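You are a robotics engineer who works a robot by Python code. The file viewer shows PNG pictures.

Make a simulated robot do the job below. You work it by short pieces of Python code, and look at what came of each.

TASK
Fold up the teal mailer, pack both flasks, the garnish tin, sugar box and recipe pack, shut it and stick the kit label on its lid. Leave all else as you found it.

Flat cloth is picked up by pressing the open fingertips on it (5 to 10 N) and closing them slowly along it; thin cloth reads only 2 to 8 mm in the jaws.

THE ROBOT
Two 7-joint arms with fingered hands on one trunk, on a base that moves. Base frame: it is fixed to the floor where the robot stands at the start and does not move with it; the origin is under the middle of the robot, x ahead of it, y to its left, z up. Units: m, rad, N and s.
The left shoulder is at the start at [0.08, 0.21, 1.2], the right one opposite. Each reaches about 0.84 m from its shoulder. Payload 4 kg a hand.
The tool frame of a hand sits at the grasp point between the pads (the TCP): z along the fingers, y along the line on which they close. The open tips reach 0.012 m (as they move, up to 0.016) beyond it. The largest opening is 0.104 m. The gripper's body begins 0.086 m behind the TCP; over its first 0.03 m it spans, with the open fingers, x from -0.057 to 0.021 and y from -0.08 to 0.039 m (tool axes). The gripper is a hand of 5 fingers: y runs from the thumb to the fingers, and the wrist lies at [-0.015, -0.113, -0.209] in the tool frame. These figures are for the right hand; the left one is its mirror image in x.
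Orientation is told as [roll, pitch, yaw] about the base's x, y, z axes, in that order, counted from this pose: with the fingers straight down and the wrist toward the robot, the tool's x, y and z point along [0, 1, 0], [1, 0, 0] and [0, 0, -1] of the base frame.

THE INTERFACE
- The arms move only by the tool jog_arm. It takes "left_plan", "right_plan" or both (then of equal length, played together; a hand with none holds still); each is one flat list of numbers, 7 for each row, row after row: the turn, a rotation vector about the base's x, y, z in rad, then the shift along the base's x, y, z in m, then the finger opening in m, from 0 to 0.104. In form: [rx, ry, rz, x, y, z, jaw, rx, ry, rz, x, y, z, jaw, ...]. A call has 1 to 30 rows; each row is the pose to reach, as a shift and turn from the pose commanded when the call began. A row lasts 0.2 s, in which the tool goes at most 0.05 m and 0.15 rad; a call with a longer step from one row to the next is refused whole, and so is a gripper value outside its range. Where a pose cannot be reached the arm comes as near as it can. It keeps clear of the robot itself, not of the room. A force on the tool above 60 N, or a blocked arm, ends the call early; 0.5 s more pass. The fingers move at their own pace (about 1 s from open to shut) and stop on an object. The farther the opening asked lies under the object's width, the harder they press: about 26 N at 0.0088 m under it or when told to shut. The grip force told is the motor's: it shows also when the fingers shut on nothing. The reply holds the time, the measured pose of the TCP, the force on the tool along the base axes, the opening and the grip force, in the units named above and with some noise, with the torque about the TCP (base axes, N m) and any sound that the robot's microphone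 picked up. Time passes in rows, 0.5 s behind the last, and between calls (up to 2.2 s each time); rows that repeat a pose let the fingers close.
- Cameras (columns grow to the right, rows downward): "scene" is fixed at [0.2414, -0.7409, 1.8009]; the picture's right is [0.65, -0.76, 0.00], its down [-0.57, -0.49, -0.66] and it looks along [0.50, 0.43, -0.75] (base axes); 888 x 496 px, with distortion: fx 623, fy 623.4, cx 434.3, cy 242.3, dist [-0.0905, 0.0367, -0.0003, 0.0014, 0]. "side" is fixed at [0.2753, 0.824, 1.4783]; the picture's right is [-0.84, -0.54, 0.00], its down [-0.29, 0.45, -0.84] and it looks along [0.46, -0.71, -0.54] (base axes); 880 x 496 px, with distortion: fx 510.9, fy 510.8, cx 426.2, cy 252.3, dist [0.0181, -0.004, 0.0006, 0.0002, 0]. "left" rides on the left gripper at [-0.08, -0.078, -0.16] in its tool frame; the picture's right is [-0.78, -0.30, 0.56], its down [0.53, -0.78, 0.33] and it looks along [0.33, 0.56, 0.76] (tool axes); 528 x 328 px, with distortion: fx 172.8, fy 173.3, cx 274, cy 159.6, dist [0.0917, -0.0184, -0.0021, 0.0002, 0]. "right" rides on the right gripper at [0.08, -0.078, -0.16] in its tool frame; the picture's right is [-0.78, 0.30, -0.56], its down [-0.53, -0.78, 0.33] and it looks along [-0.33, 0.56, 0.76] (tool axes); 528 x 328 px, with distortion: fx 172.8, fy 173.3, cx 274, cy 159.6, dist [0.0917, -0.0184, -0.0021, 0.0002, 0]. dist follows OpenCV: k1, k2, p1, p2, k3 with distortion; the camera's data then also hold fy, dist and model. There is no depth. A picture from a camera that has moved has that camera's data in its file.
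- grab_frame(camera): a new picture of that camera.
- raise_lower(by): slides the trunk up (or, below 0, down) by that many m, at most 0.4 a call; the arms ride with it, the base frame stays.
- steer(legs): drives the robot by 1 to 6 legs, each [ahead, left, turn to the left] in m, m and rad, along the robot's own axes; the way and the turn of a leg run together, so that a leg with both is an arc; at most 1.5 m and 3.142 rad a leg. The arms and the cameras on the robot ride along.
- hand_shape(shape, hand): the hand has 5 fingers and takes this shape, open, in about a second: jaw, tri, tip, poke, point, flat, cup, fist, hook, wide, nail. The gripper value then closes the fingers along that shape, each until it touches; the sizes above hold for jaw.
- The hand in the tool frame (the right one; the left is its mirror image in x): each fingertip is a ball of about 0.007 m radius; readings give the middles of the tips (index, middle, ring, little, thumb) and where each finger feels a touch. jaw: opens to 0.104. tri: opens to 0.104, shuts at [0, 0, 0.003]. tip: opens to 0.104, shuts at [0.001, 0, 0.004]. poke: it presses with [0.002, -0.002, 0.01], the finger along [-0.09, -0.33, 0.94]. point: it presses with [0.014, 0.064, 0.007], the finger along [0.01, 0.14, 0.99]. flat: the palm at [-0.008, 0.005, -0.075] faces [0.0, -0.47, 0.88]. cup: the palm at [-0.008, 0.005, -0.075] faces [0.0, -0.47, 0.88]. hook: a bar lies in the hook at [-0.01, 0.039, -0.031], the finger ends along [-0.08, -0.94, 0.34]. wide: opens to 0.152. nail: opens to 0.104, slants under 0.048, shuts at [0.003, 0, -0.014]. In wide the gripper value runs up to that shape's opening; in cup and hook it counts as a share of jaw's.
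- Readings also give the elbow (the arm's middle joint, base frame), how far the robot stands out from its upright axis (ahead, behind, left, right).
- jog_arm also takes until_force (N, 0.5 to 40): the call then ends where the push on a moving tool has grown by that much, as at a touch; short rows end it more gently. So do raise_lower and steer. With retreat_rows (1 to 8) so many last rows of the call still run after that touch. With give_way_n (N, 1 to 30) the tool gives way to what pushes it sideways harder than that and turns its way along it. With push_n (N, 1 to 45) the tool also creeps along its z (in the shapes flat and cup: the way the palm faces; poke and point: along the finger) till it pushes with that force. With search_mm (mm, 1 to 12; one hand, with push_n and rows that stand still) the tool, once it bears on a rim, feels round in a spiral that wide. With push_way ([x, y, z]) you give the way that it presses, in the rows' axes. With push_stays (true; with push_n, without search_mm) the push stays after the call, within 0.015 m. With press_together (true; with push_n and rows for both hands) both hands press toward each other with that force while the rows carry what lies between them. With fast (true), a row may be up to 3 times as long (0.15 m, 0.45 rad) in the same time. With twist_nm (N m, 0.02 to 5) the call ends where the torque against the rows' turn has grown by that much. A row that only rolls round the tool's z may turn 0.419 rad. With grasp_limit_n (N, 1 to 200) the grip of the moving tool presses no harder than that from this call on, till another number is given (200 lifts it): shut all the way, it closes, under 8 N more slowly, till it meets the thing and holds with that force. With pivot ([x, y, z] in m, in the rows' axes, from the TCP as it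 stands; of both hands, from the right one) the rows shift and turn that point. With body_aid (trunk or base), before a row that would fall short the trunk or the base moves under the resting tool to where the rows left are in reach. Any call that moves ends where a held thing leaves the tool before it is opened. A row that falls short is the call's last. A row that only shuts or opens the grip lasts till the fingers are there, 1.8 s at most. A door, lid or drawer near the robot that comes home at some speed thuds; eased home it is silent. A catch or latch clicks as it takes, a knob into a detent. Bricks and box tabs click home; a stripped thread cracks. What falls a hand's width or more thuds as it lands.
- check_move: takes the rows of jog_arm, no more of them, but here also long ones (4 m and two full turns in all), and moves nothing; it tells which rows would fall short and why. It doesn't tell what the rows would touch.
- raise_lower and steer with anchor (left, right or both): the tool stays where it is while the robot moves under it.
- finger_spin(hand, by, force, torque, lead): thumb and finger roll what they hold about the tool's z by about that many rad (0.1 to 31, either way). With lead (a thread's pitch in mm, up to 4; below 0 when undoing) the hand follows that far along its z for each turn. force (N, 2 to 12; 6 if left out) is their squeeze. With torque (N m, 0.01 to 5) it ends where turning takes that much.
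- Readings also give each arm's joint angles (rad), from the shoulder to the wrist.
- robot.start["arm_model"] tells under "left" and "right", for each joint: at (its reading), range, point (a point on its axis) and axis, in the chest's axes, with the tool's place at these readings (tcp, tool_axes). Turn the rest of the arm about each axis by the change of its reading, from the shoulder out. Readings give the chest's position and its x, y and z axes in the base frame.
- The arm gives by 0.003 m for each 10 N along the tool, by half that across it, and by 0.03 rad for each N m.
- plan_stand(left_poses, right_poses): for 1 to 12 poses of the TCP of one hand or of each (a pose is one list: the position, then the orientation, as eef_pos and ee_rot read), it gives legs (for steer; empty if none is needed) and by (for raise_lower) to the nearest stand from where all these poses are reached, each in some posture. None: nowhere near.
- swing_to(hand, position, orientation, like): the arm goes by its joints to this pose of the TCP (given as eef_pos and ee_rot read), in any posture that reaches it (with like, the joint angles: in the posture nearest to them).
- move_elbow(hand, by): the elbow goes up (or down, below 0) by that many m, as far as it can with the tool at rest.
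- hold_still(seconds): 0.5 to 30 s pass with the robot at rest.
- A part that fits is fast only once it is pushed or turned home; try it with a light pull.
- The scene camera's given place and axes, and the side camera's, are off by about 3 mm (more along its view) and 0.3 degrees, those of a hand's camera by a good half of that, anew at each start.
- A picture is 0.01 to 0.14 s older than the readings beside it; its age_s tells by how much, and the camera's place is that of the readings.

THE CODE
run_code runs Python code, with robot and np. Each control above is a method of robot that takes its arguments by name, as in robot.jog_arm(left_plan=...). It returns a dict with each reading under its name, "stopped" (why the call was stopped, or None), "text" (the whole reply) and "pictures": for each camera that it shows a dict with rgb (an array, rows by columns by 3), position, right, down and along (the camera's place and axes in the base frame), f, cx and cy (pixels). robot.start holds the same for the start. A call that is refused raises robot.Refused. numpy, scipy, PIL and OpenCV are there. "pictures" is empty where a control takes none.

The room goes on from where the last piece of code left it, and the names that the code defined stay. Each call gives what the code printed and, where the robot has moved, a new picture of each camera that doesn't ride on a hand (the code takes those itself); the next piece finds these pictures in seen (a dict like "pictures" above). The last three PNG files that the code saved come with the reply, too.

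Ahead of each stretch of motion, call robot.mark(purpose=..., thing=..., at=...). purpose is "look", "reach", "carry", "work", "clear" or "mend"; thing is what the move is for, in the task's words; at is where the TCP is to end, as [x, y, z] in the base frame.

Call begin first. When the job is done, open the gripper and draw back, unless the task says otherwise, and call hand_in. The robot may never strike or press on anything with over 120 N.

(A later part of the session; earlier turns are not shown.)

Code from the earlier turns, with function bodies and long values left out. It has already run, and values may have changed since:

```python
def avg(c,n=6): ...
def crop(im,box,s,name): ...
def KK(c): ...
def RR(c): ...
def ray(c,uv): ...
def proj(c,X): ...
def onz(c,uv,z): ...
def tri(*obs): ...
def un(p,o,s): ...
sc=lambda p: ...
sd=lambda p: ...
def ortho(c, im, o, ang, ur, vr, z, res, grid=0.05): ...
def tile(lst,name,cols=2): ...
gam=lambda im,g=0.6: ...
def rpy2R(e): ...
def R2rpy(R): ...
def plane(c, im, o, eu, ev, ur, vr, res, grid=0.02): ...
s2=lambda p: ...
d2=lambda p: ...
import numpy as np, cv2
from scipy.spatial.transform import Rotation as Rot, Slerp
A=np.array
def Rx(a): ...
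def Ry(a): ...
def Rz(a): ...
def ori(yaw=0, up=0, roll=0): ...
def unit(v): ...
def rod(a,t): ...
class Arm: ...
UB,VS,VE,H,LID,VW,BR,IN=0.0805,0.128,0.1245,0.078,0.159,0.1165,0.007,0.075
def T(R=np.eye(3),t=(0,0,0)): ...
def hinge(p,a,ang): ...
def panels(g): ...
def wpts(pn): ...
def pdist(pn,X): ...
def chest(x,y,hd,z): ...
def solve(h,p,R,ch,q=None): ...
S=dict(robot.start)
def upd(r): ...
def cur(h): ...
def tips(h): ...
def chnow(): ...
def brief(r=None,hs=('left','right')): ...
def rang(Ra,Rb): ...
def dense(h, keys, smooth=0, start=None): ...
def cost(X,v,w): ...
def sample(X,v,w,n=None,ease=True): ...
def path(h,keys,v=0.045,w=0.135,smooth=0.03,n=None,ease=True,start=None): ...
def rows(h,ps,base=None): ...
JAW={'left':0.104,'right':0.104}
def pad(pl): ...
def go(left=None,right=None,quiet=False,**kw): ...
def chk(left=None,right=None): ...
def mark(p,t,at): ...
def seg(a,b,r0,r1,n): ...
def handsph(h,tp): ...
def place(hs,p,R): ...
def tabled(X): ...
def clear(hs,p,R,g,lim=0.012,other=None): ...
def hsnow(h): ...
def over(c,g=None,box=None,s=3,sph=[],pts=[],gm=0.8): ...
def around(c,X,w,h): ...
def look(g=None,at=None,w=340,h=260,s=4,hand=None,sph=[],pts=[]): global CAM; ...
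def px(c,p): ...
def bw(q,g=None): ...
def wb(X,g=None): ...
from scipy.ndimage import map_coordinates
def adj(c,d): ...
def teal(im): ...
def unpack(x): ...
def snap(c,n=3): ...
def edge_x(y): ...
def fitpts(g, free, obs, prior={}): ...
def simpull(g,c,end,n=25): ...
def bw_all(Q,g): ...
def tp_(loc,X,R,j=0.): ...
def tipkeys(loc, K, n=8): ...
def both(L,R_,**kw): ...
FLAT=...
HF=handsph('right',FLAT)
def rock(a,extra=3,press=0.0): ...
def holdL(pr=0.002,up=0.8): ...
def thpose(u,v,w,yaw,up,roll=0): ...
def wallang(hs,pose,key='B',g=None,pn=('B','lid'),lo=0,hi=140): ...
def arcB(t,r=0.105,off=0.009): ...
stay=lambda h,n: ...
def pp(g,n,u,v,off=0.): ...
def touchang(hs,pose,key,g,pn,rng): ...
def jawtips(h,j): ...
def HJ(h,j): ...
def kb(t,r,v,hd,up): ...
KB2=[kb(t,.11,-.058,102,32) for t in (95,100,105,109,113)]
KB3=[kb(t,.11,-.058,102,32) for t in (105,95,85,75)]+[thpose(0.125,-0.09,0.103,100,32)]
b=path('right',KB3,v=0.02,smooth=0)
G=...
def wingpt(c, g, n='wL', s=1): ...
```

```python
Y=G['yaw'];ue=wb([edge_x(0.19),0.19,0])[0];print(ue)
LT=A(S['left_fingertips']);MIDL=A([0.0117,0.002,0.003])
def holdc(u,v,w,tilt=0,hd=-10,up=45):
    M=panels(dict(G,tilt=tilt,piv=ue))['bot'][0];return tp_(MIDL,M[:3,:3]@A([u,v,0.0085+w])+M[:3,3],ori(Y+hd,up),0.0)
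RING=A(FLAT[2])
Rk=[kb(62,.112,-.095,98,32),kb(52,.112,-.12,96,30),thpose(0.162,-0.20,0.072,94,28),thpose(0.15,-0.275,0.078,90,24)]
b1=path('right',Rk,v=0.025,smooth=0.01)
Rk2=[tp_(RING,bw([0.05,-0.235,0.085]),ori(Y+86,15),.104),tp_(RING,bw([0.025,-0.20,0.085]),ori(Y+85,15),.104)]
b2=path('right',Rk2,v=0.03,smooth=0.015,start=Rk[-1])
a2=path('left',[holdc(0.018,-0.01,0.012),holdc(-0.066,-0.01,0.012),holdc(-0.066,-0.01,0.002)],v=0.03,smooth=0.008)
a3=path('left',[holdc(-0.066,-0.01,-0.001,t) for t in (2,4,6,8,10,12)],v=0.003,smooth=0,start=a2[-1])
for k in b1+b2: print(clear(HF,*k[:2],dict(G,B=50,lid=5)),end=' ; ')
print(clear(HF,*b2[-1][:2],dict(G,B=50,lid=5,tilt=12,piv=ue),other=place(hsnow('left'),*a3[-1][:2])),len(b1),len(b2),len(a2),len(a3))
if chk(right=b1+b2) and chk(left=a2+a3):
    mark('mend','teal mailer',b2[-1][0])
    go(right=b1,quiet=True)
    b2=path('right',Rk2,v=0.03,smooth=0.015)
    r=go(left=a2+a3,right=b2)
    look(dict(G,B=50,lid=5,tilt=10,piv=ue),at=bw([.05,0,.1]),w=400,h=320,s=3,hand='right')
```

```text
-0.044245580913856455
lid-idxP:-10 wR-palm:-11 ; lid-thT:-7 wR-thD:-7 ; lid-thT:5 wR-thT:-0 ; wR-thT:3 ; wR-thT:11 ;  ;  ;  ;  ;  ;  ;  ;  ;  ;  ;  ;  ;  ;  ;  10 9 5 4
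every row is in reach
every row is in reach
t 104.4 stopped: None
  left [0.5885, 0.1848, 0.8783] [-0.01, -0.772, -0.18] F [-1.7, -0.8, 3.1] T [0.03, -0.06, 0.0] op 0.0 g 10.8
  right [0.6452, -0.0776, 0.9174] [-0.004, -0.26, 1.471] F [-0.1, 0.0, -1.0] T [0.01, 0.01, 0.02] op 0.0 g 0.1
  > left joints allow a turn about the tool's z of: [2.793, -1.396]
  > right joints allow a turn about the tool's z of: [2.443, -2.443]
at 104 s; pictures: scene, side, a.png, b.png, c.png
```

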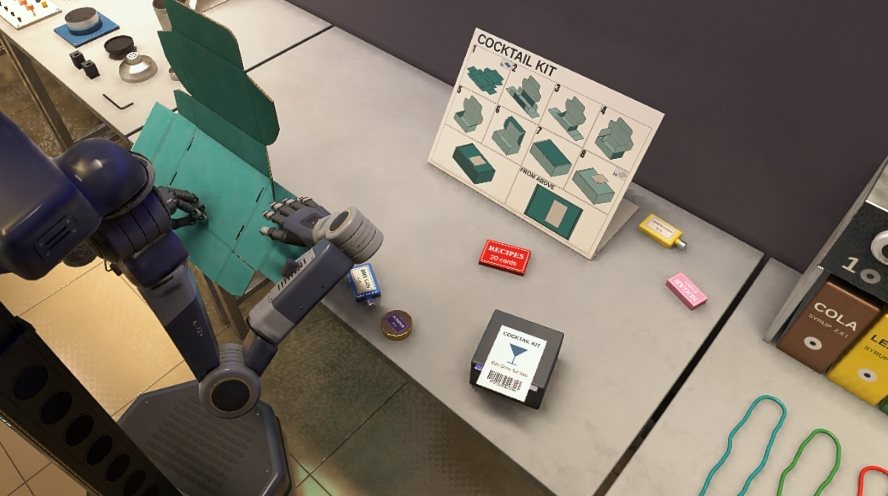

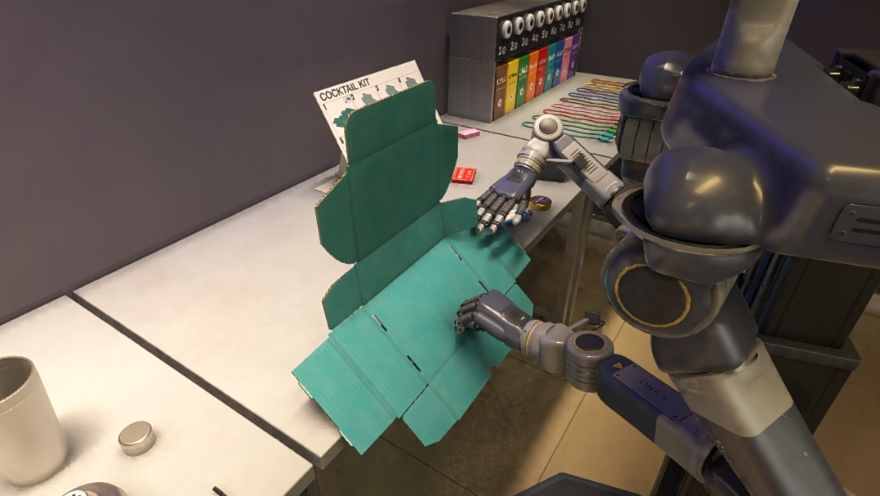

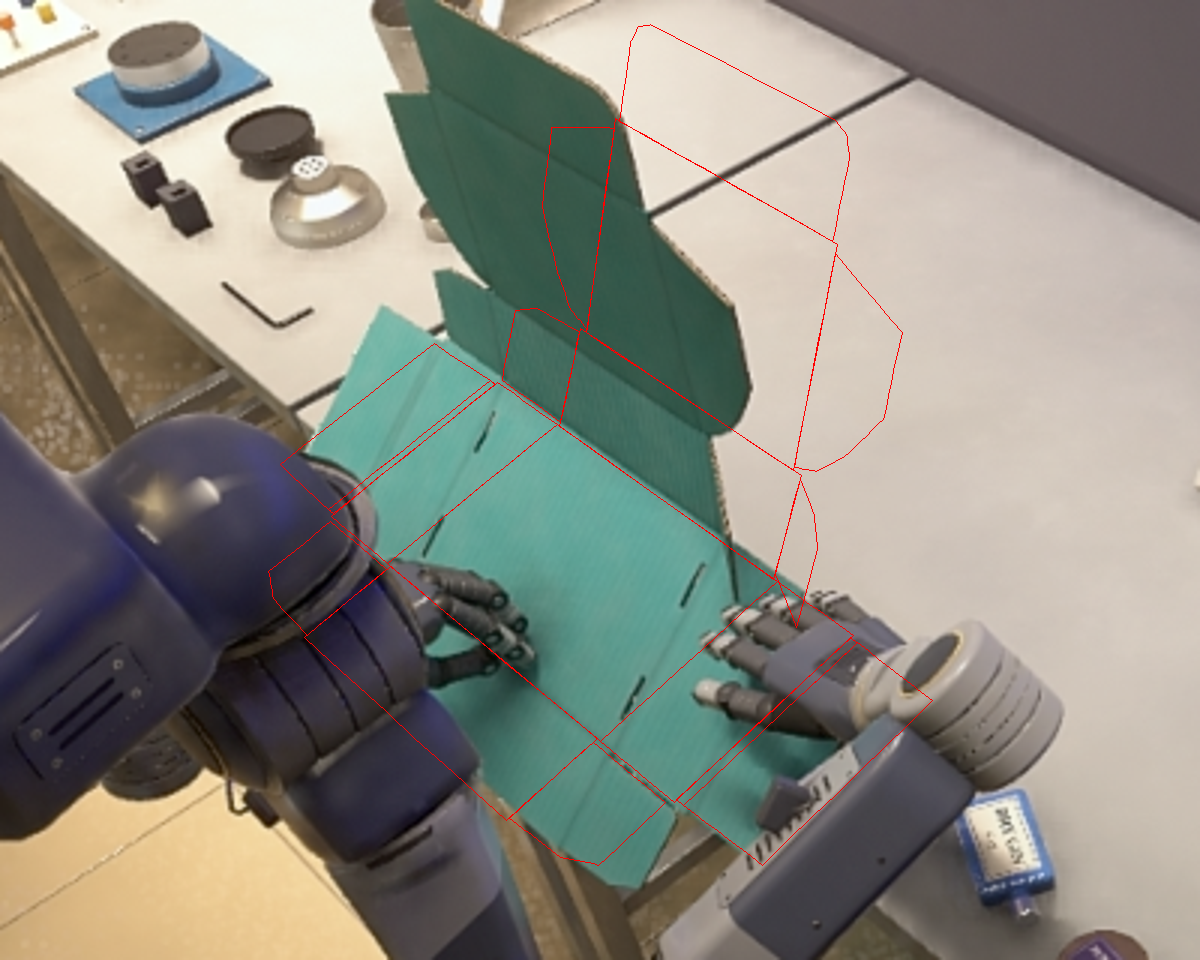

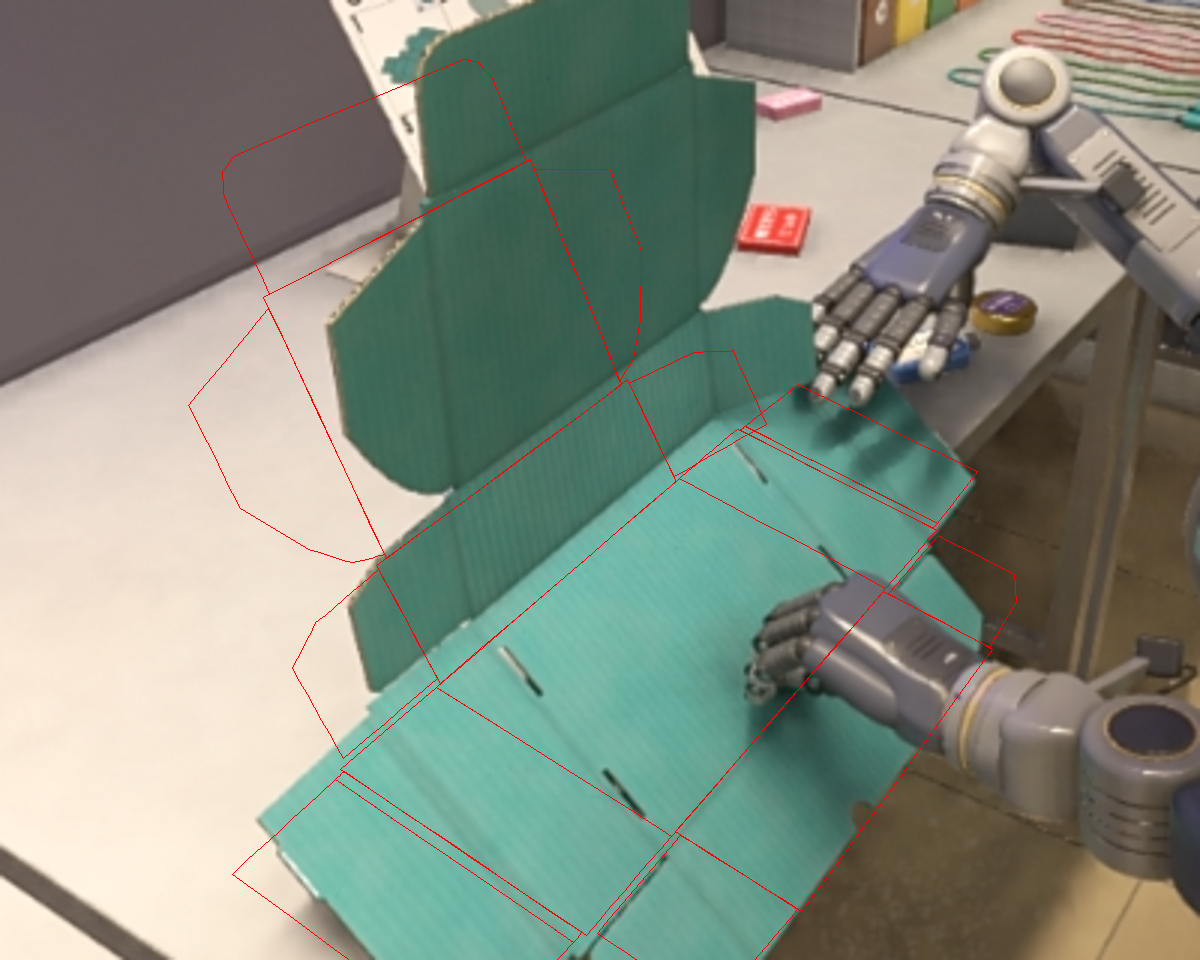

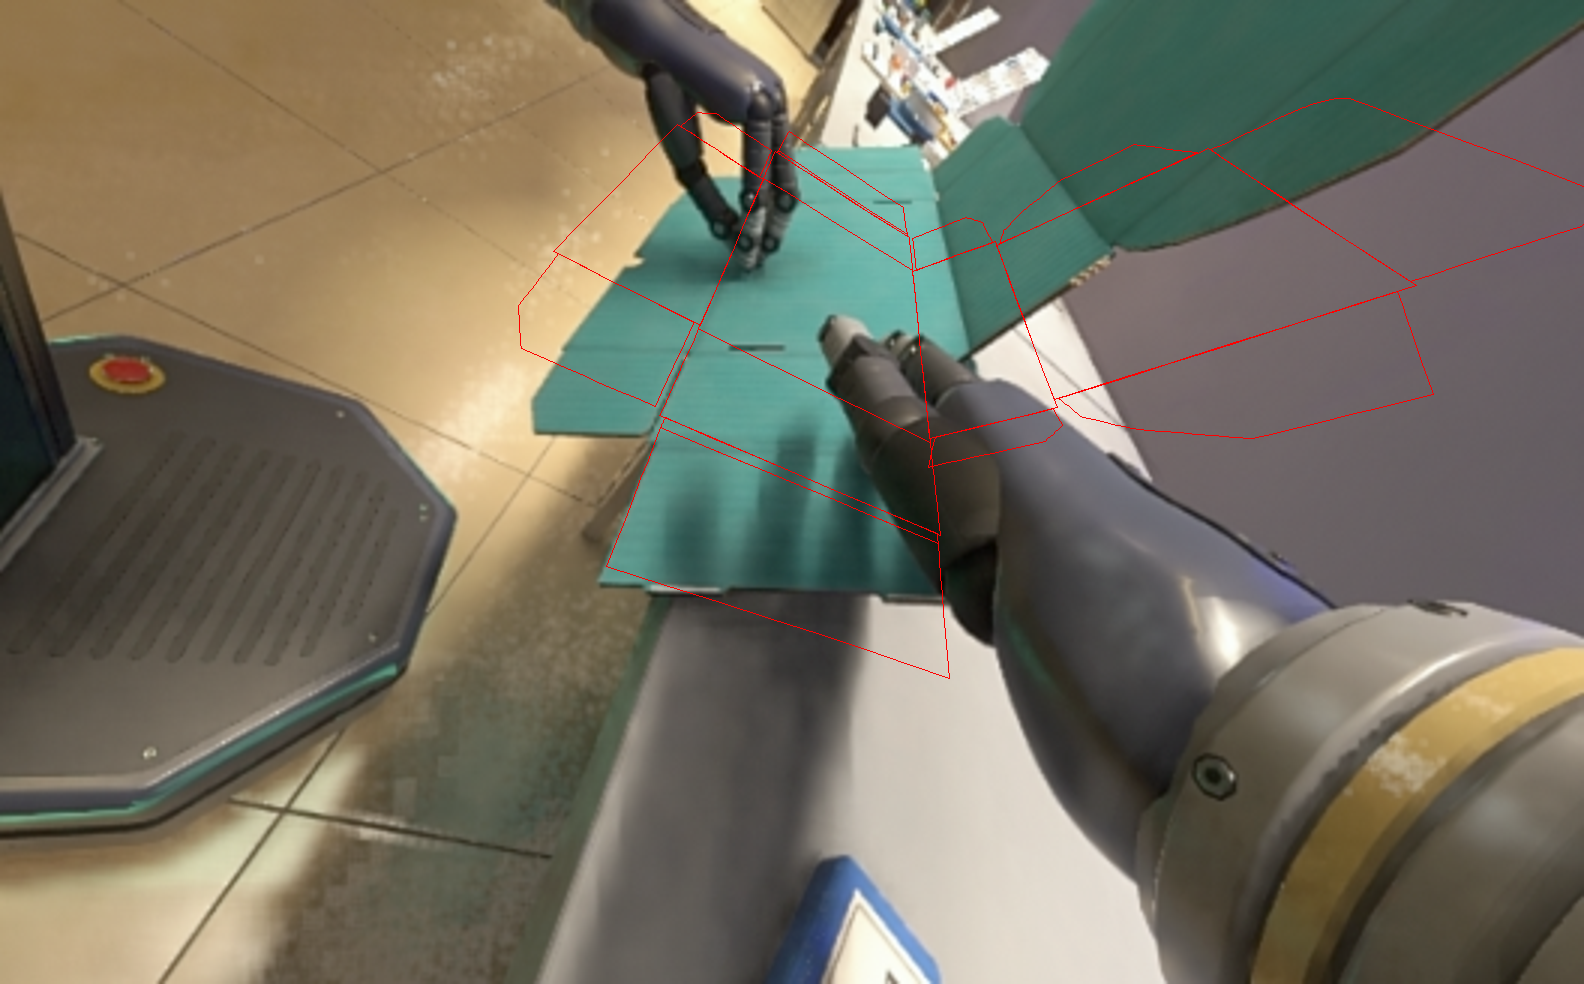

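```python
def cmdpose(h):
    p,R=cur(h);F=A(S.get(h+'_contact_force'));Tq=A(S[h+'_wrist_torque'])
    if np.linalg.norm(F)<2.0: return p,R
    return p-R@((R.T@F)*[1.5e-4,1.5e-4,3e-4]),Rot.from_rotvec(-0.03*Tq).as_matrix()@R
Gt=fitpts(dict(G,tilt=28,piv=ue,B=54,lid=5),['x','y','yaw','tilt','B','lid','eBR'],[('iL',(.0755,.288),'scene',(384,306)),('wL',(.287,.186),'scene',(385,94)),('wR',(.287,-.186),'scene',(734,304)),('eBL',(.141,.2015),'scene',(434,274)),('bot',(.044,-.121),'scene',(693,585)),('bot',(-.044,-.121),'scene',(633,698)),('bot',(.044,.121),'scene',(485,432)),
('iL',(.0755,.288),'side',(258,820)),('wL',(.287,.186),'side',(328,324)),('wR',(.287,-.186),'side',(755,84)),('eBL',(.141,.2015),'side',(348,605)),('bot',(.044,.121),'side',(521,671)),('bot',(-.044,.121),'side',(624,793)),('eBR',(.153,-.176),'side',(775,296)),('eBR',(.141,-.2015),'side',(810,304)),('iR',(-.0755,-.288),'right',(598,585))])
print(clear(HF,*cur('right'),Gt,lim=0.03),wb(tips('right')))
KE=[]
for ph in (42,30,15,0,-12,-23):
    X=pp(dict(Gt,eBR=ph),'eBR',UB+0.042,-VE-0.058,0.0085);k=tp_(RING,X,ori(Y+85,15),.104);KE.append(k)
    a,n=touchang(HF,k,'eBR',dict(Gt),['eBR'],np.arange(-40,90,1.));print(ph,wb(X),a,n,clear(HF,*k[:2],dict(Gt,eBR=a if a is not None else 30)))
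```

```text
{'x': 0.6583, 'y': 0.2065, 'yaw': -0.4287, 'tilt': 38.8463, 'B': 42.3666, 'lid': 8.4737, 'eBR': 32.954} res [1.4 0.7 3.2 1.6 0.4 1.3 0.3 1.1 1.4 0.8 0.7 0.2 1.1 1.3 0.7 0.5]
eBR-midT:-1 sR-ringT:11 bR-litT:11 iR-litT:6 [[-0.0188 -0.1962  0.0833]
 [ 0.0058 -0.1882  0.0814]
 [ 0.0257 -0.1989  0.0846]
 [ 0.0458 -0.226   0.0906]
 [-0.0504 -0.2376  0.0953]]
42 [ 0.0113 -0.1615  0.1266] 15.0 litT eBR-litT:-0
30 [ 0.02   -0.1701  0.1253] 7.0 litT eBR-litT:-0
15 [ 0.0329 -0.1779  0.1233] -2.0 litT eBR-litT:-1
0 [ 0.0475 -0.1821  0.1211] 1.0 ringT eBR-ringT:-1
-12 [ 0.0596 -0.1826  0.1192] -12.0 ringT eBR-ringT:-0
-23 [ 0.0706 -0.1808  0.1175] -23.0 ringT eBR-ringT:-0
at 104 s; pictures: none, as the robot has not moved
```

```python
R_=ori(Y+85,15)
ks=[tp_(RING,bw([0.005,-0.218,0.088]),R_,.104),tp_(RING,bw([-0.012,-0.215,0.115]),R_,.104),tp_(RING,bw([-0.008,-0.178,0.128]),R_,.104),tp_(RING,bw([0.02,-0.175,0.1253]),R_,.104)]
b=path('right',ks,v=0.022,smooth=0.008);b+=path('right',KE[2:],v=0.013,smooth=0,start=b[-1])
for k in b: print(clear(HF,*k[:2],Gt),end=' ; ')
mark('mend','teal mailer',b[-1][0])
r=go(right=b)
look(dict(Gt,eBR=-22),at=bw([.05,-.1,.1]),w=300,h=240,s=3.5,hand='right')
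```

```text
eBR-midT:5 iR-litT:9 ;  ;  ;  ;  ; eBR-ringD:-2 ; eBR-ringD:-8 ; eBR-ringT:-6 ; eBR-midD:-5 ; eBR-midT:-7 ; eBR-idxD:-5 ; eBR-idxT:-8 ; eBR-idxT:-4 ; t 105.5 stopped: None
  left [0.5876, 0.1842, 0.8761] [-0.01, -0.772, -0.18] F [-1.4, -0.2, 1.5] T [-0.01, 0.01, 0.03] op 0.0 g 20.0
  right [0.6181, -0.0951, 0.9348] [-0.004, -0.259, 1.481] F [0.2, 0.1, -0.5] T [0.01, -0.03, 0.0] op 0.0 g 0.0
  > right hand out of reach, approached as far as the arm can: row 3 (row 3: joint 1, 6 at its end (1 is at the shoulder); short by 0.009 m and 0.0 rad)
  > right joints allow a turn about the tool's z of: [0.0, -2.443]
at 106 s; pictures: scene, side, a.png, b.png, c.png
```

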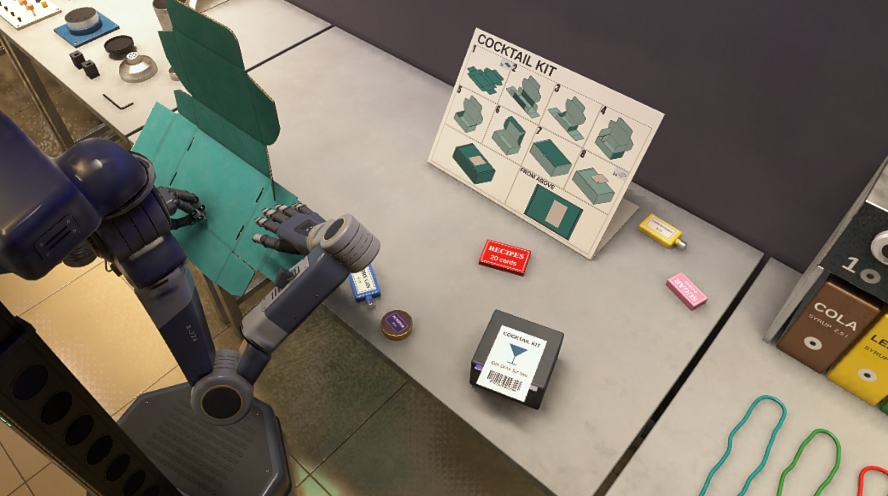

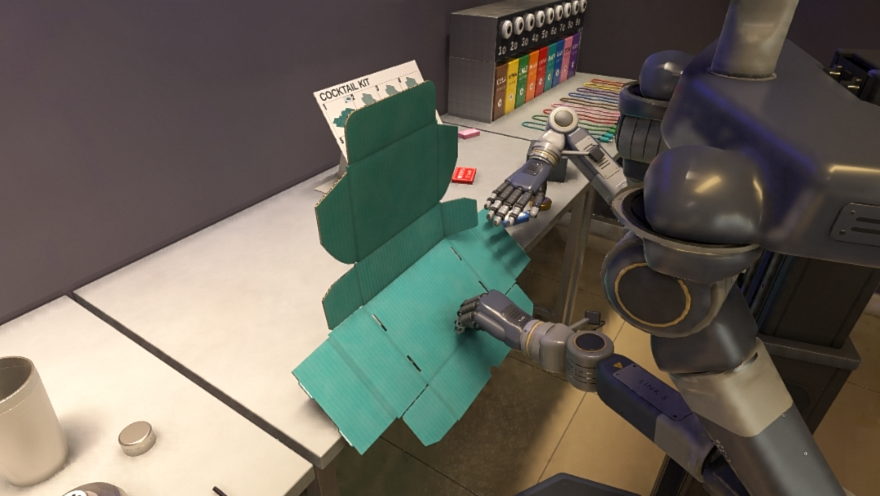

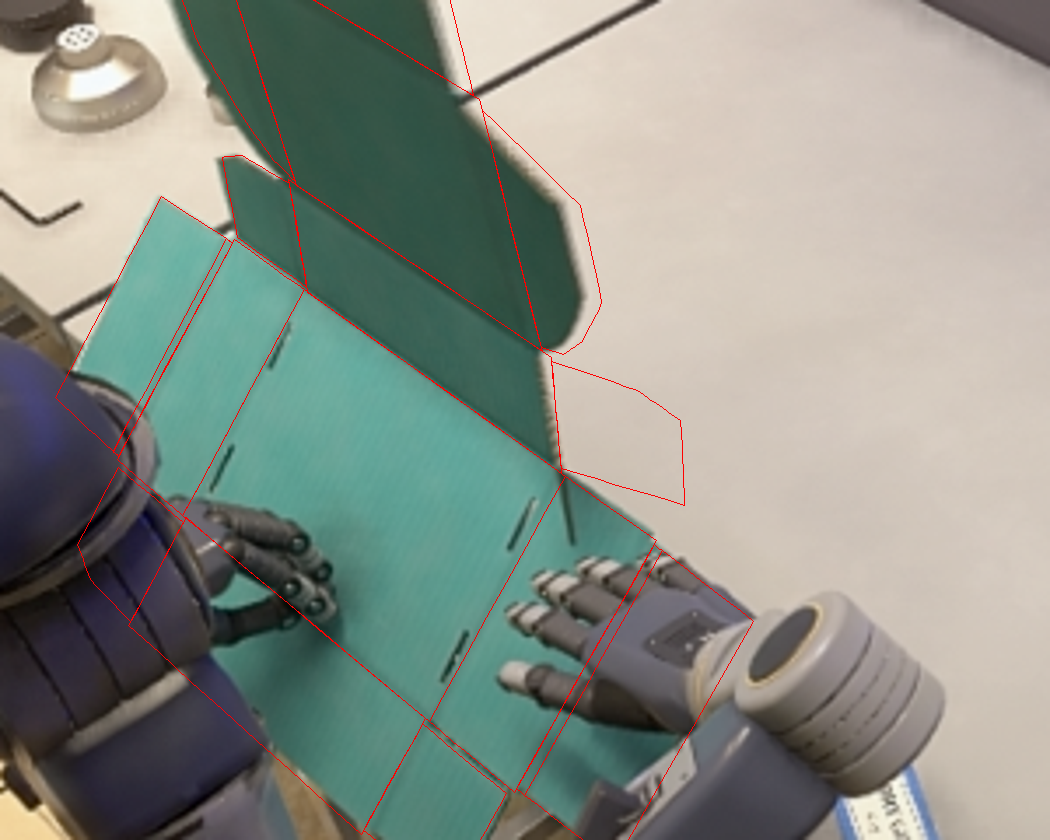

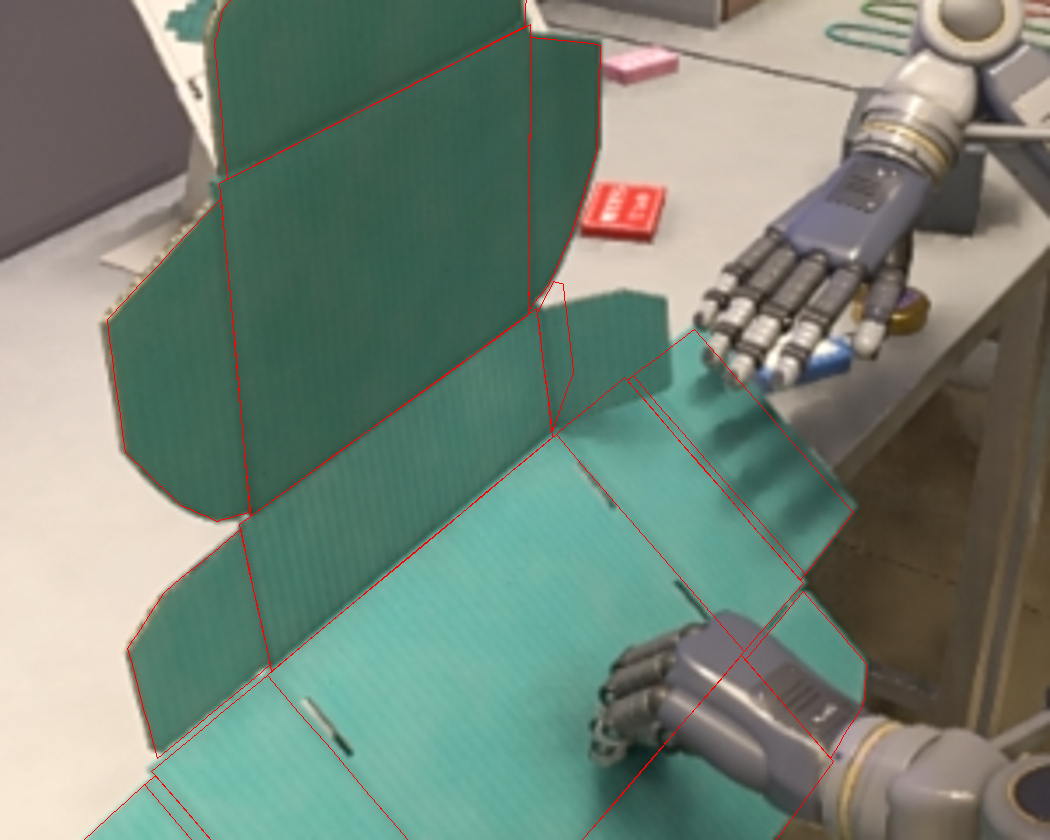

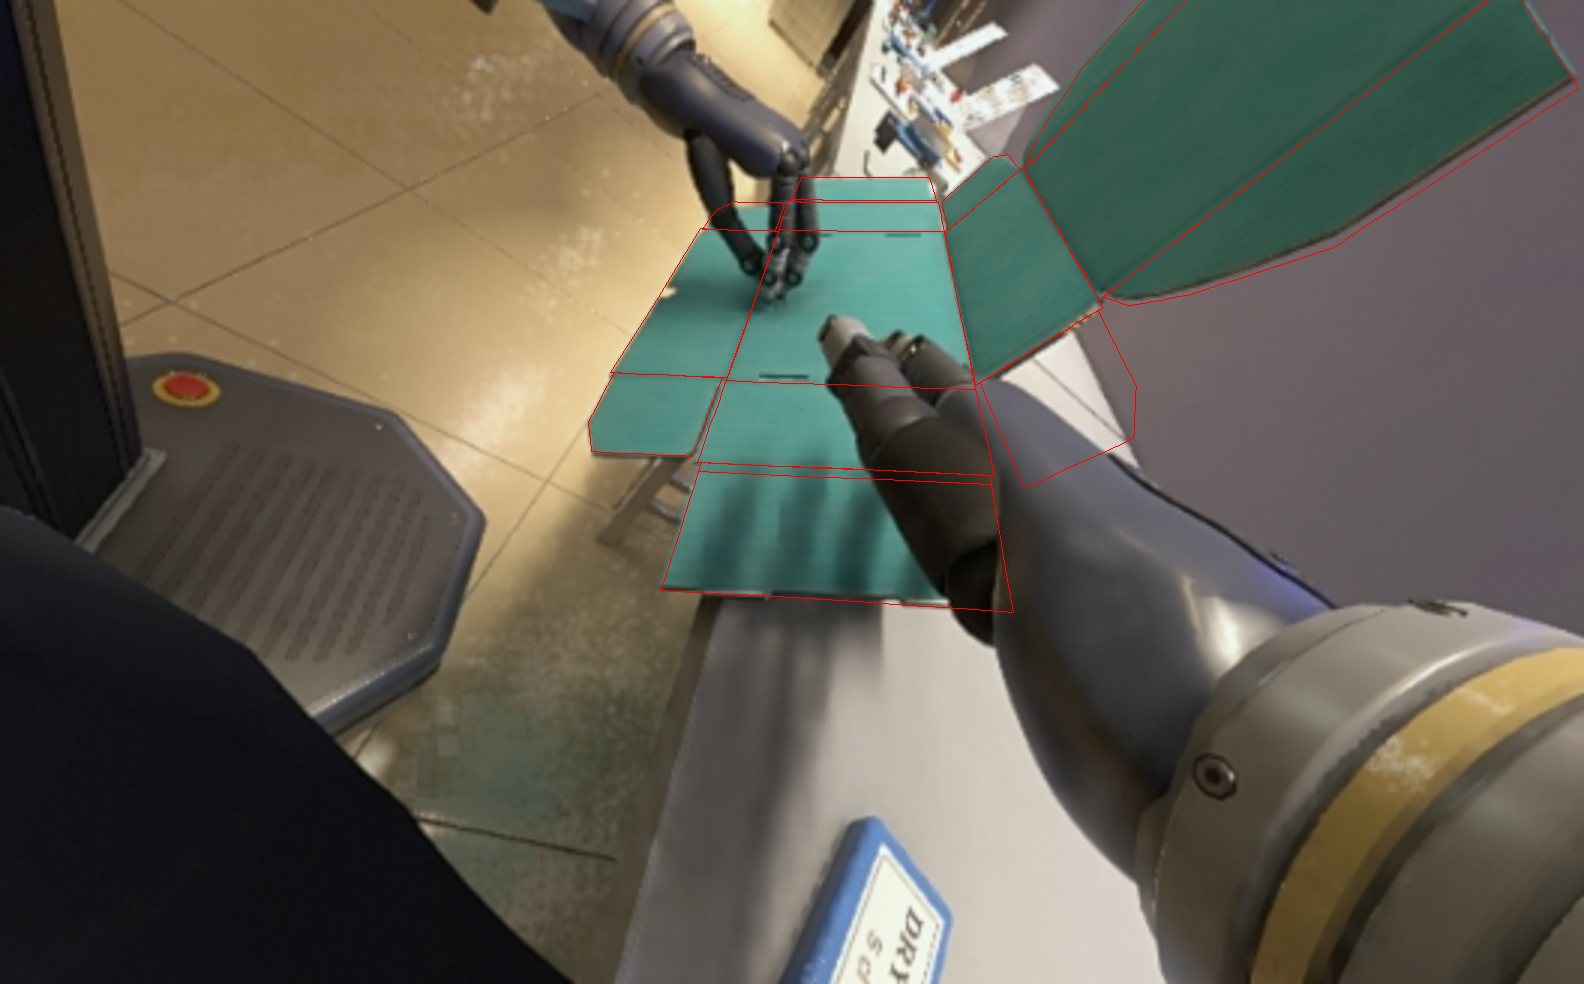

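```python
def go(left=None,right=None,quiet=False,check=True,**kw):
    pl,n=pad({h:v for h,v in (('left',left),('right',right)) if v});k=int(np.ceil(n/30));m=int(np.ceil(n/k));base={h:cmdpose(h) for h in pl}
    if check:
        idx=np.unique(np.linspace(0,n-1,min(n,30)).round().astype(int))
        t=robot.check_move(**{h+'_plan':rows(h,[v[i] for i in idx],base[h]) for h,v in pl.items()})['text']
        if 'every row is in reach' not in t: raise RuntimeError(t)
    for i in range(0,n,m):
        r=upd(robot.jog_arm(**{h+'_plan':rows(h,v[i:i+m],base[h]) for h,v in pl.items()},**kw))
        for h,v in pl.items(): JAW[h]=v[i:i+m][-1][2];base[h]=v[i:i+m][-1][:2]
        if r['stopped'] or 'out of reach' in r['text']:brief(r);return r
    if not quiet: brief(r)
    return r
_dense=dense
def dense(h,keys,smooth=0,start=None): return _dense(h,keys,smooth,start if start is not None else cmdpose(h)+(JAW[h],))
stay=lambda h,n:[cmdpose(h)+(JAW[h],)]*n
print(S['right_joint angles'],wb(tips('right')))
R_=ori(Y+68,36)
KE=[tp_(RING,pp(dict(Gt,eBR=ph),'eBR',UB+0.042,-VE-0.058,0.0085),R_,.104) for ph in (15,0,-12,-23)]
ks=[tp_(RING,bw([-0.006,-0.195,0.126]),ori(Y+78,27),.104),tp_(RING,bw([0.008,-0.176,0.127]),R_,.104)]
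b=path('right',ks,v=0.022,w=0.1,smooth=0.008);b+=path('right',KE,v=0.013,smooth=0,start=b[-1])
for k in b:
    a,n=touchang(HF,k,'eBR',dict(Gt),['eBR'],np.arange(-40,33,1.));print(a,n,clear(HF,*k[:2],dict(Gt,eBR=a if a is not None else 31)),end=' ; ')
r=go(right=b)
look(dict(Gt,eBR=-22),at=bw([.05,-.1,.1]),w=300,h=240,s=3,hand='right')
```

```text
[1.854, 0.557, -1.087, 1.908, 1.611, -2.021, -1.225] [[-0.0467 -0.2138  0.1007]
 [-0.0222 -0.2056  0.0987]
 [-0.0021 -0.2161  0.1019]
 [ 0.0183 -0.243   0.1079]
 [-0.0778 -0.2555  0.1126]]
None None  ; None None  ; None None  ; None None eBR-ringT:8 ; None None eBR-ringD:6 ; None None eBR-ringD:5 ; 31.0 ringD eBR-ringD:-1 ; 21.0 ringT eBR-ringT:-0 ; 9.0 ringT eBR-ringT:-1 ; -4.0 ringT eBR-ringT:-0 ; -16.0 ringT eBR-ringT:-1 ; -23.0 ringT eBR-ringT:-0 ; Traceback (most recent call last):
  File "code35", line 24, in <module>
    r=go(right=b)
  File "code35", line 7, in go
    if 'every row is in reach' not in t: raise RuntimeError(t)
                                         ^^^^^^^^^^^^^^^^^^^^^
RuntimeError: right hand would fall short: row 1, 2, 3, 4, 5, 6, 7, 8, 9 (row 1: joint 1, 6 at its end (1 is at the shoulder); short by 0.005 m and 0.035 rad; another posture of the arm reaches the last pose; with body_aid the robot looks for a place from which the rows are in reach)
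right fingertips at the last pose, as now bent (base frame): [[0.691, 0.04, 0.997], [0.716, 0.042, 0.999], [0.732, 0.025, 0.998], [0.744, -0.007, 0.994], [0.648, 0.009, 0.993]]
at 106 s; pictures: scene, side
```

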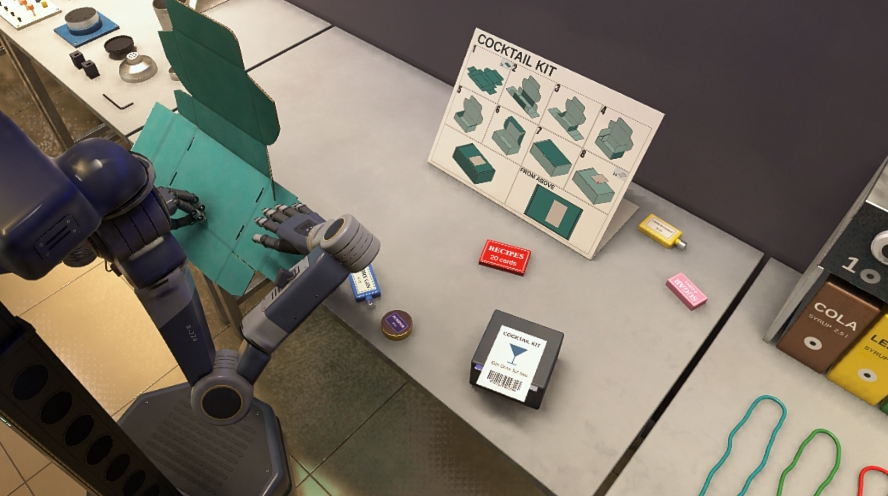

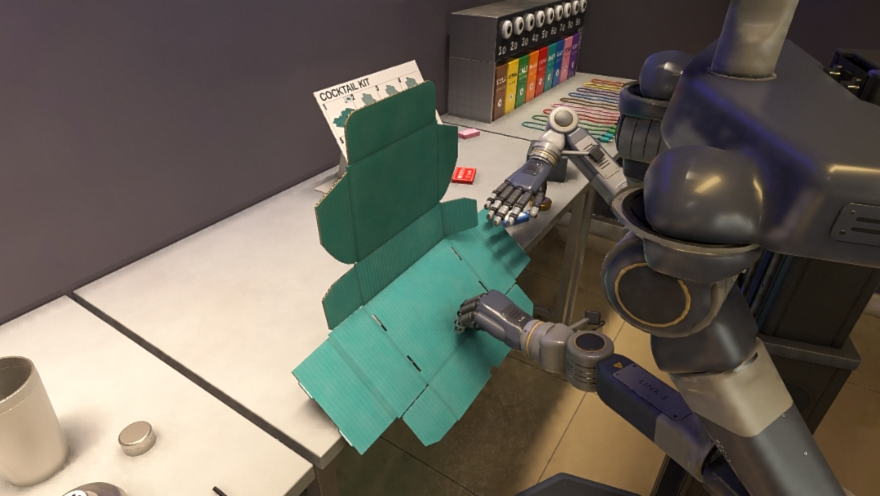

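```python
def okmove(**pl):
    pl,n=pad(pl);idx=np.unique(np.linspace(0,n-1,min(n,30)).round().astype(int))
    t=robot.check_move(**{h+'_plan':rows(h,[v[i] for i in idx],cmdpose(h)) for h,v in pl.items()})['text'];return 'every row is in reach' in t,t.split('\n')[0][:150]
def earpath(hd,up,hd0,up0):
    R_=ori(Y+hd,up)
    KE=[tp_(RING,pp(dict(Gt,eBR=ph),'eBR',UB+0.042,-VE-0.058,0.0085),R_,.104) for ph in (15,0,-12,-23)]
    ks=[tp_(RING,bw([-0.006,-0.195,0.122]),ori(Y+hd0,up0),.104),tp_(RING,bw([0.008,-0.176,0.127]),R_,.104)]
    b=path('right',ks,v=0.022,w=0.1,smooth=0.008);return b+path('right',KE,v=0.013,smooth=0,start=b[-1])
for a in ((85,15,85,15),(70,15,78,15),(55,15,70,15),(55,25,70,18),(90,25,88,20),(95,35,90,25),(40,20,60,15)):
    print(a,okmove(right=earpath(*a)))
```

```text
(85, 15, 85, 15) (True, 'every row is in reach')
(70, 15, 78, 15) (False, 'right hand would fall short: row 2, 3, 4, 5 (row 2: joint 1, 6 at its end (1 is at the shoulder); short by 0.017 m and 0.052 rad; another posture of t')
(55, 15, 70, 15) (False, 'right hand would fall short: row 1, 2, 3, 4, 5, 6, 7, 8, 9, 10 (row 1: joint 1, 6 at its end (1 is at the shoulder); short by 0.005 m and 0.035 rad; a')
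(55, 25, 70, 18) (False, 'right hand would fall short: row 1, 2, 3, 4, 5, 6, 7, 8, 9, 10, 11 (row 1: joint 1, 6 at its end (1 is at the shoulder); short by 0.006 m and 0.035 ra')
(90, 25, 88, 20) (True, 'every row is in reach')
(95, 35, 90, 25) (True, 'every row is in reach')
(40, 20, 60, 15) (False, 'right hand would fall short: row 1, 2, 3, 4, 5, 6, 7, 8, 9, 10, 11, 12, 13 (row 1: joint 1, 6 at its end (1 is at the shoulder); short by 0.006 m and ')
at 106 s; pictures: scene, side
```

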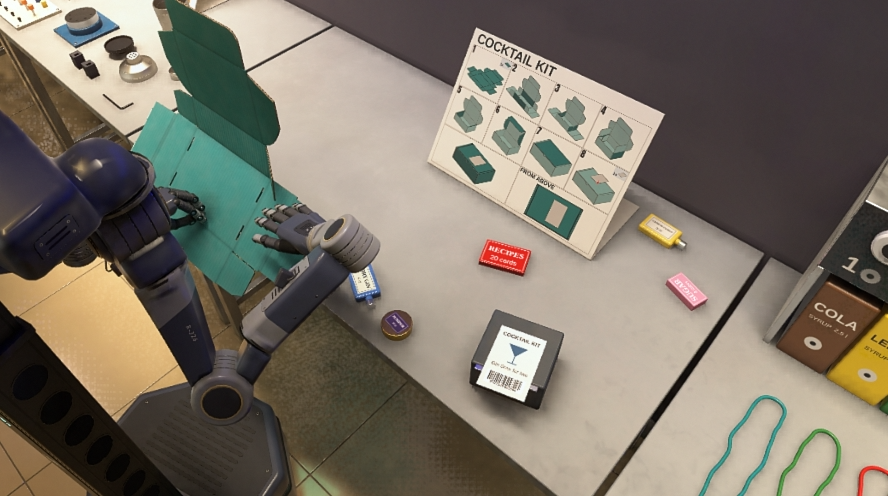

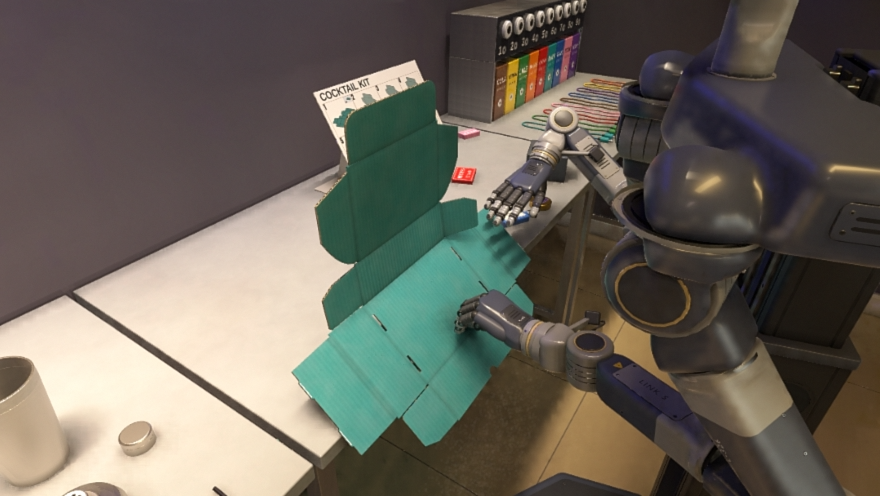

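```python
b=earpath(87,20,87,18)
r=go(right=b)
print(wb(tips('right')))
look(dict(Gt,eBR=-22),at=bw([.05,-.1,.1]),w=300,h=240,s=3,hand='right')
```

```text
t 108.7 stopped: None
  left [0.5883, 0.1852, 0.8783] [-0.009, -0.774, -0.18] F [-2.0, -0.7, 5.2] T [0.06, -0.06, 0.04] op 0.0 g 26.0
  right [0.6947, -0.0568, 0.9418] [0.007, -0.345, 1.513] F [-1.4, 0.2, -0.2] T [-0.04, 0.02, 0.06] op 0.0 g 0.1
  > right_touch: [-, -, [-0.0388, 0.0996, -0.0209], -, -]
  > right joints allow a turn about the tool's z of: [2.269, -2.269]
[[ 0.0269 -0.1797  0.1151]
 [ 0.0511 -0.1704  0.1138]
 [ 0.0715 -0.1805  0.116 ]
 [ 0.0929 -0.207   0.1196]
 [-0.0027 -0.2233  0.1235]]
at 109 s; pictures: scene, side, a.png, b.png, c.png
```

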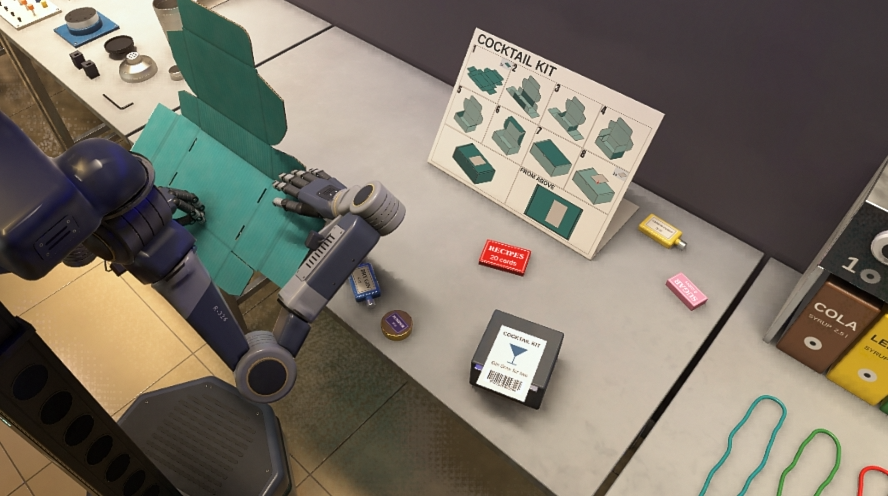

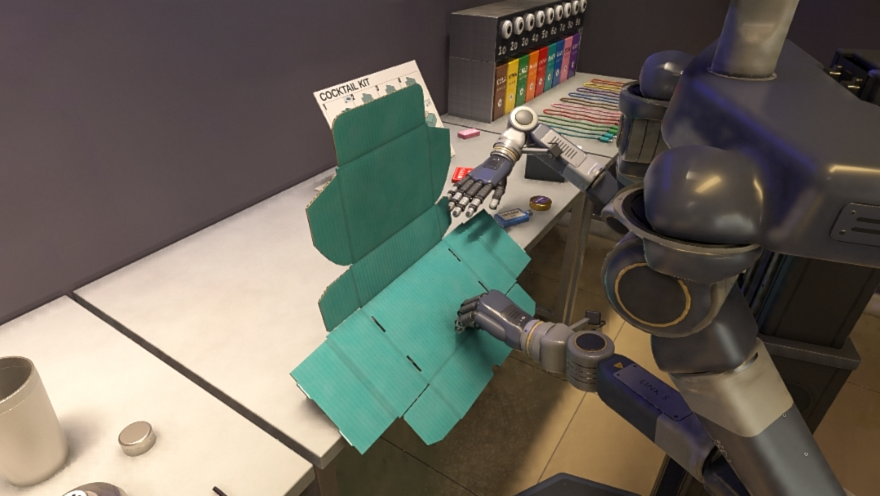

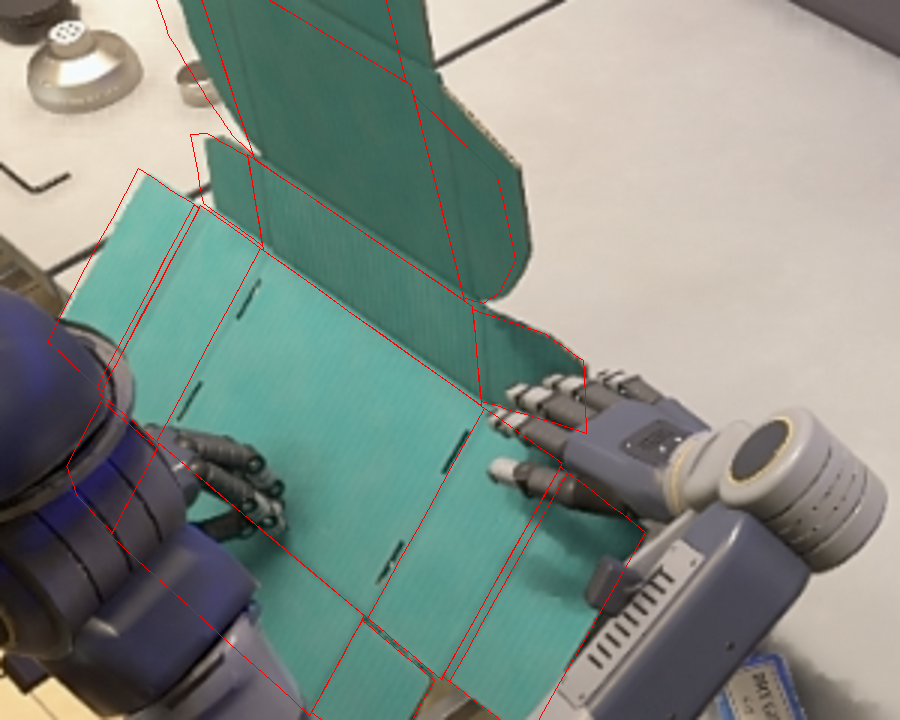

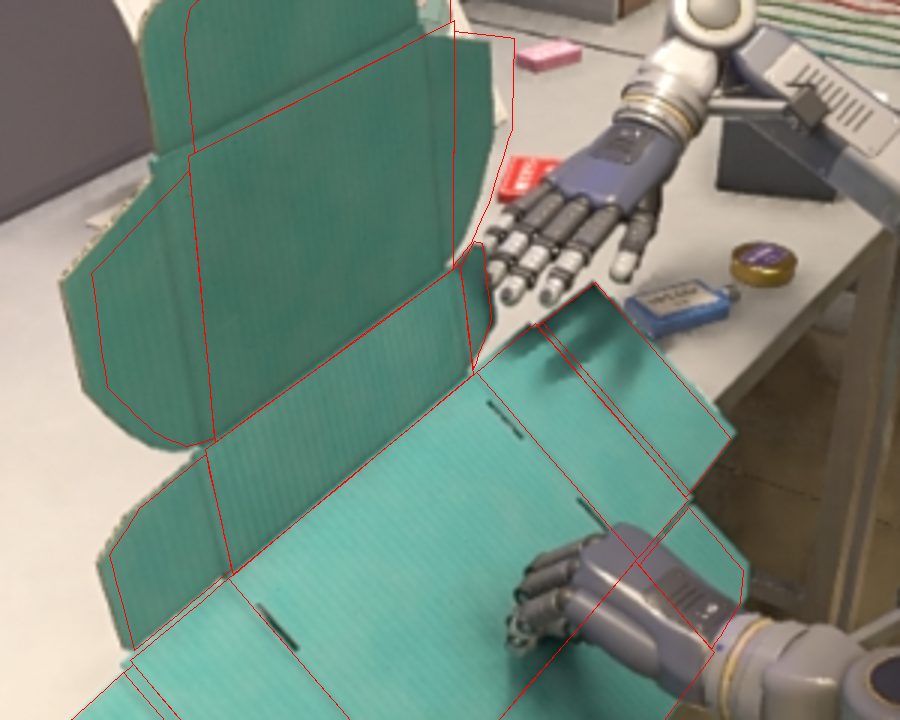

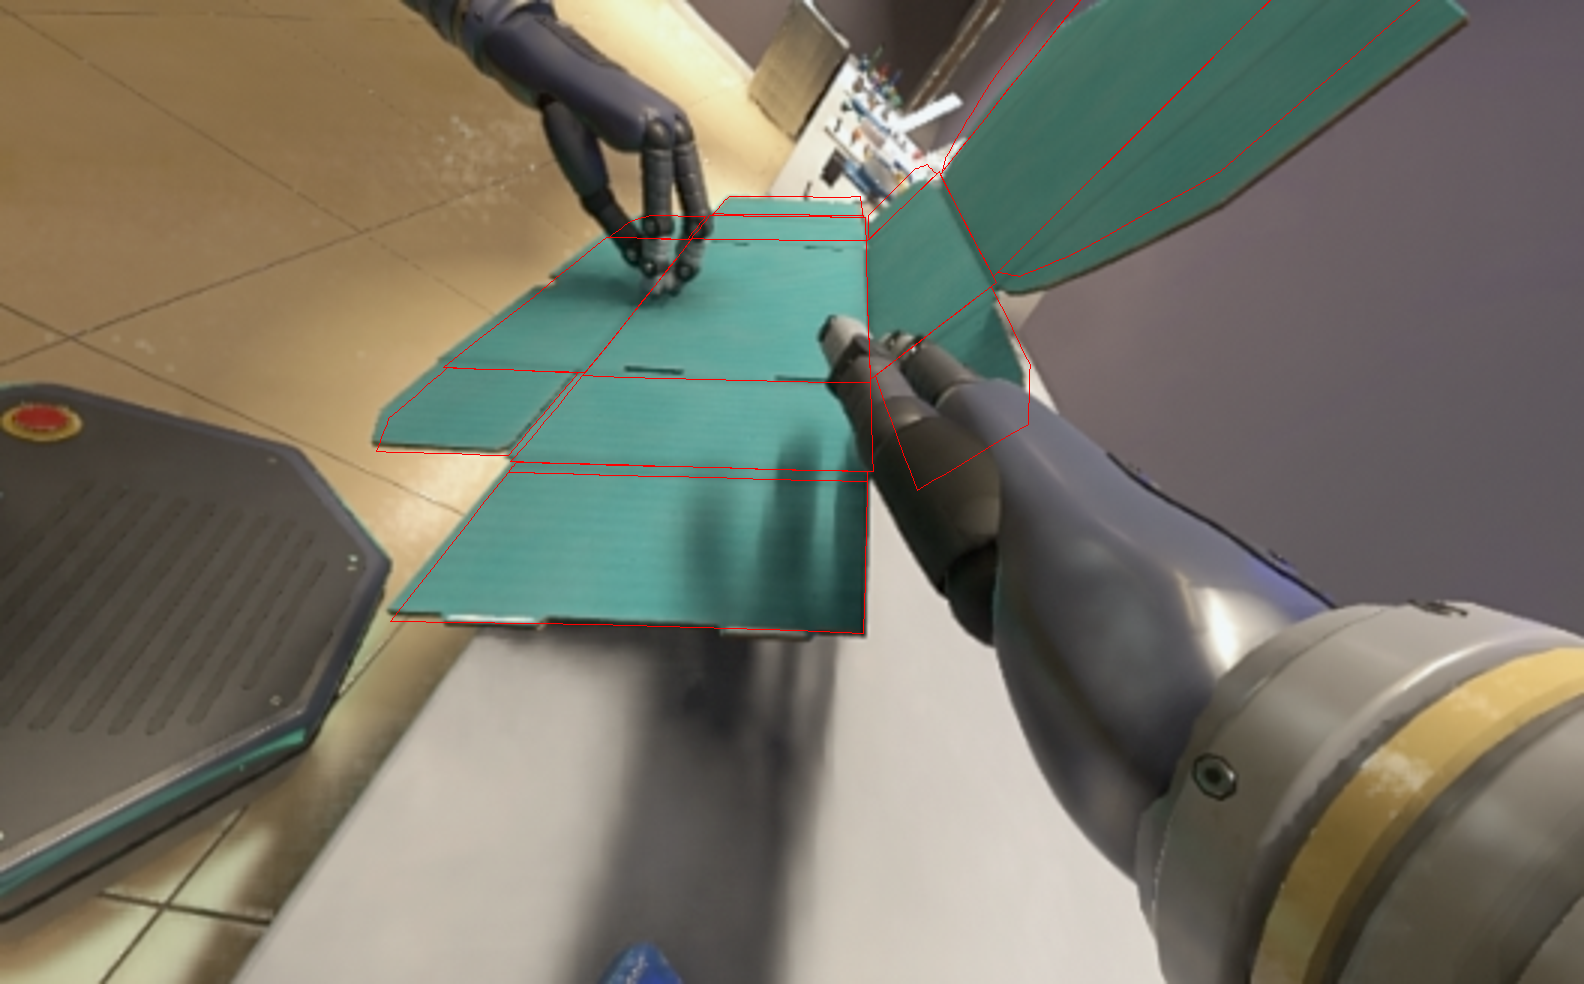

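```python
R_=cur('right')[1]
b=path('right',[tp_(RING,bw([0.055,-0.20,0.119]),R_,.104),tp_(RING,bw([0.05,-0.235,0.12]),R_,.104)],v=0.02,smooth=0.008)
r=go(right=b)
look(dict(Gt,eBR=0),at=bw([.05,-.1,.1]),w=240,h=200,s=4,hand='right')
```

```text
t 110.1 stopped: None
  left [0.5886, 0.1858, 0.8762] [-0.01, -0.772, -0.18] F [-2.7, -1.5, 2.9] T [0.04, -0.02, 0.02] op 0.0 g 25.9
  right [0.6736, -0.1124, 0.9464] [0.007, -0.346, 1.511] F [0.6, -0.4, -0.4] T [0.0, 0.05, 0.02] op 0.0 g 0.0
  > right joints allow a turn about the tool's z of: [2.269, -2.094]
at 110 s; pictures: scene, side, a.png, b.png, c.png
```

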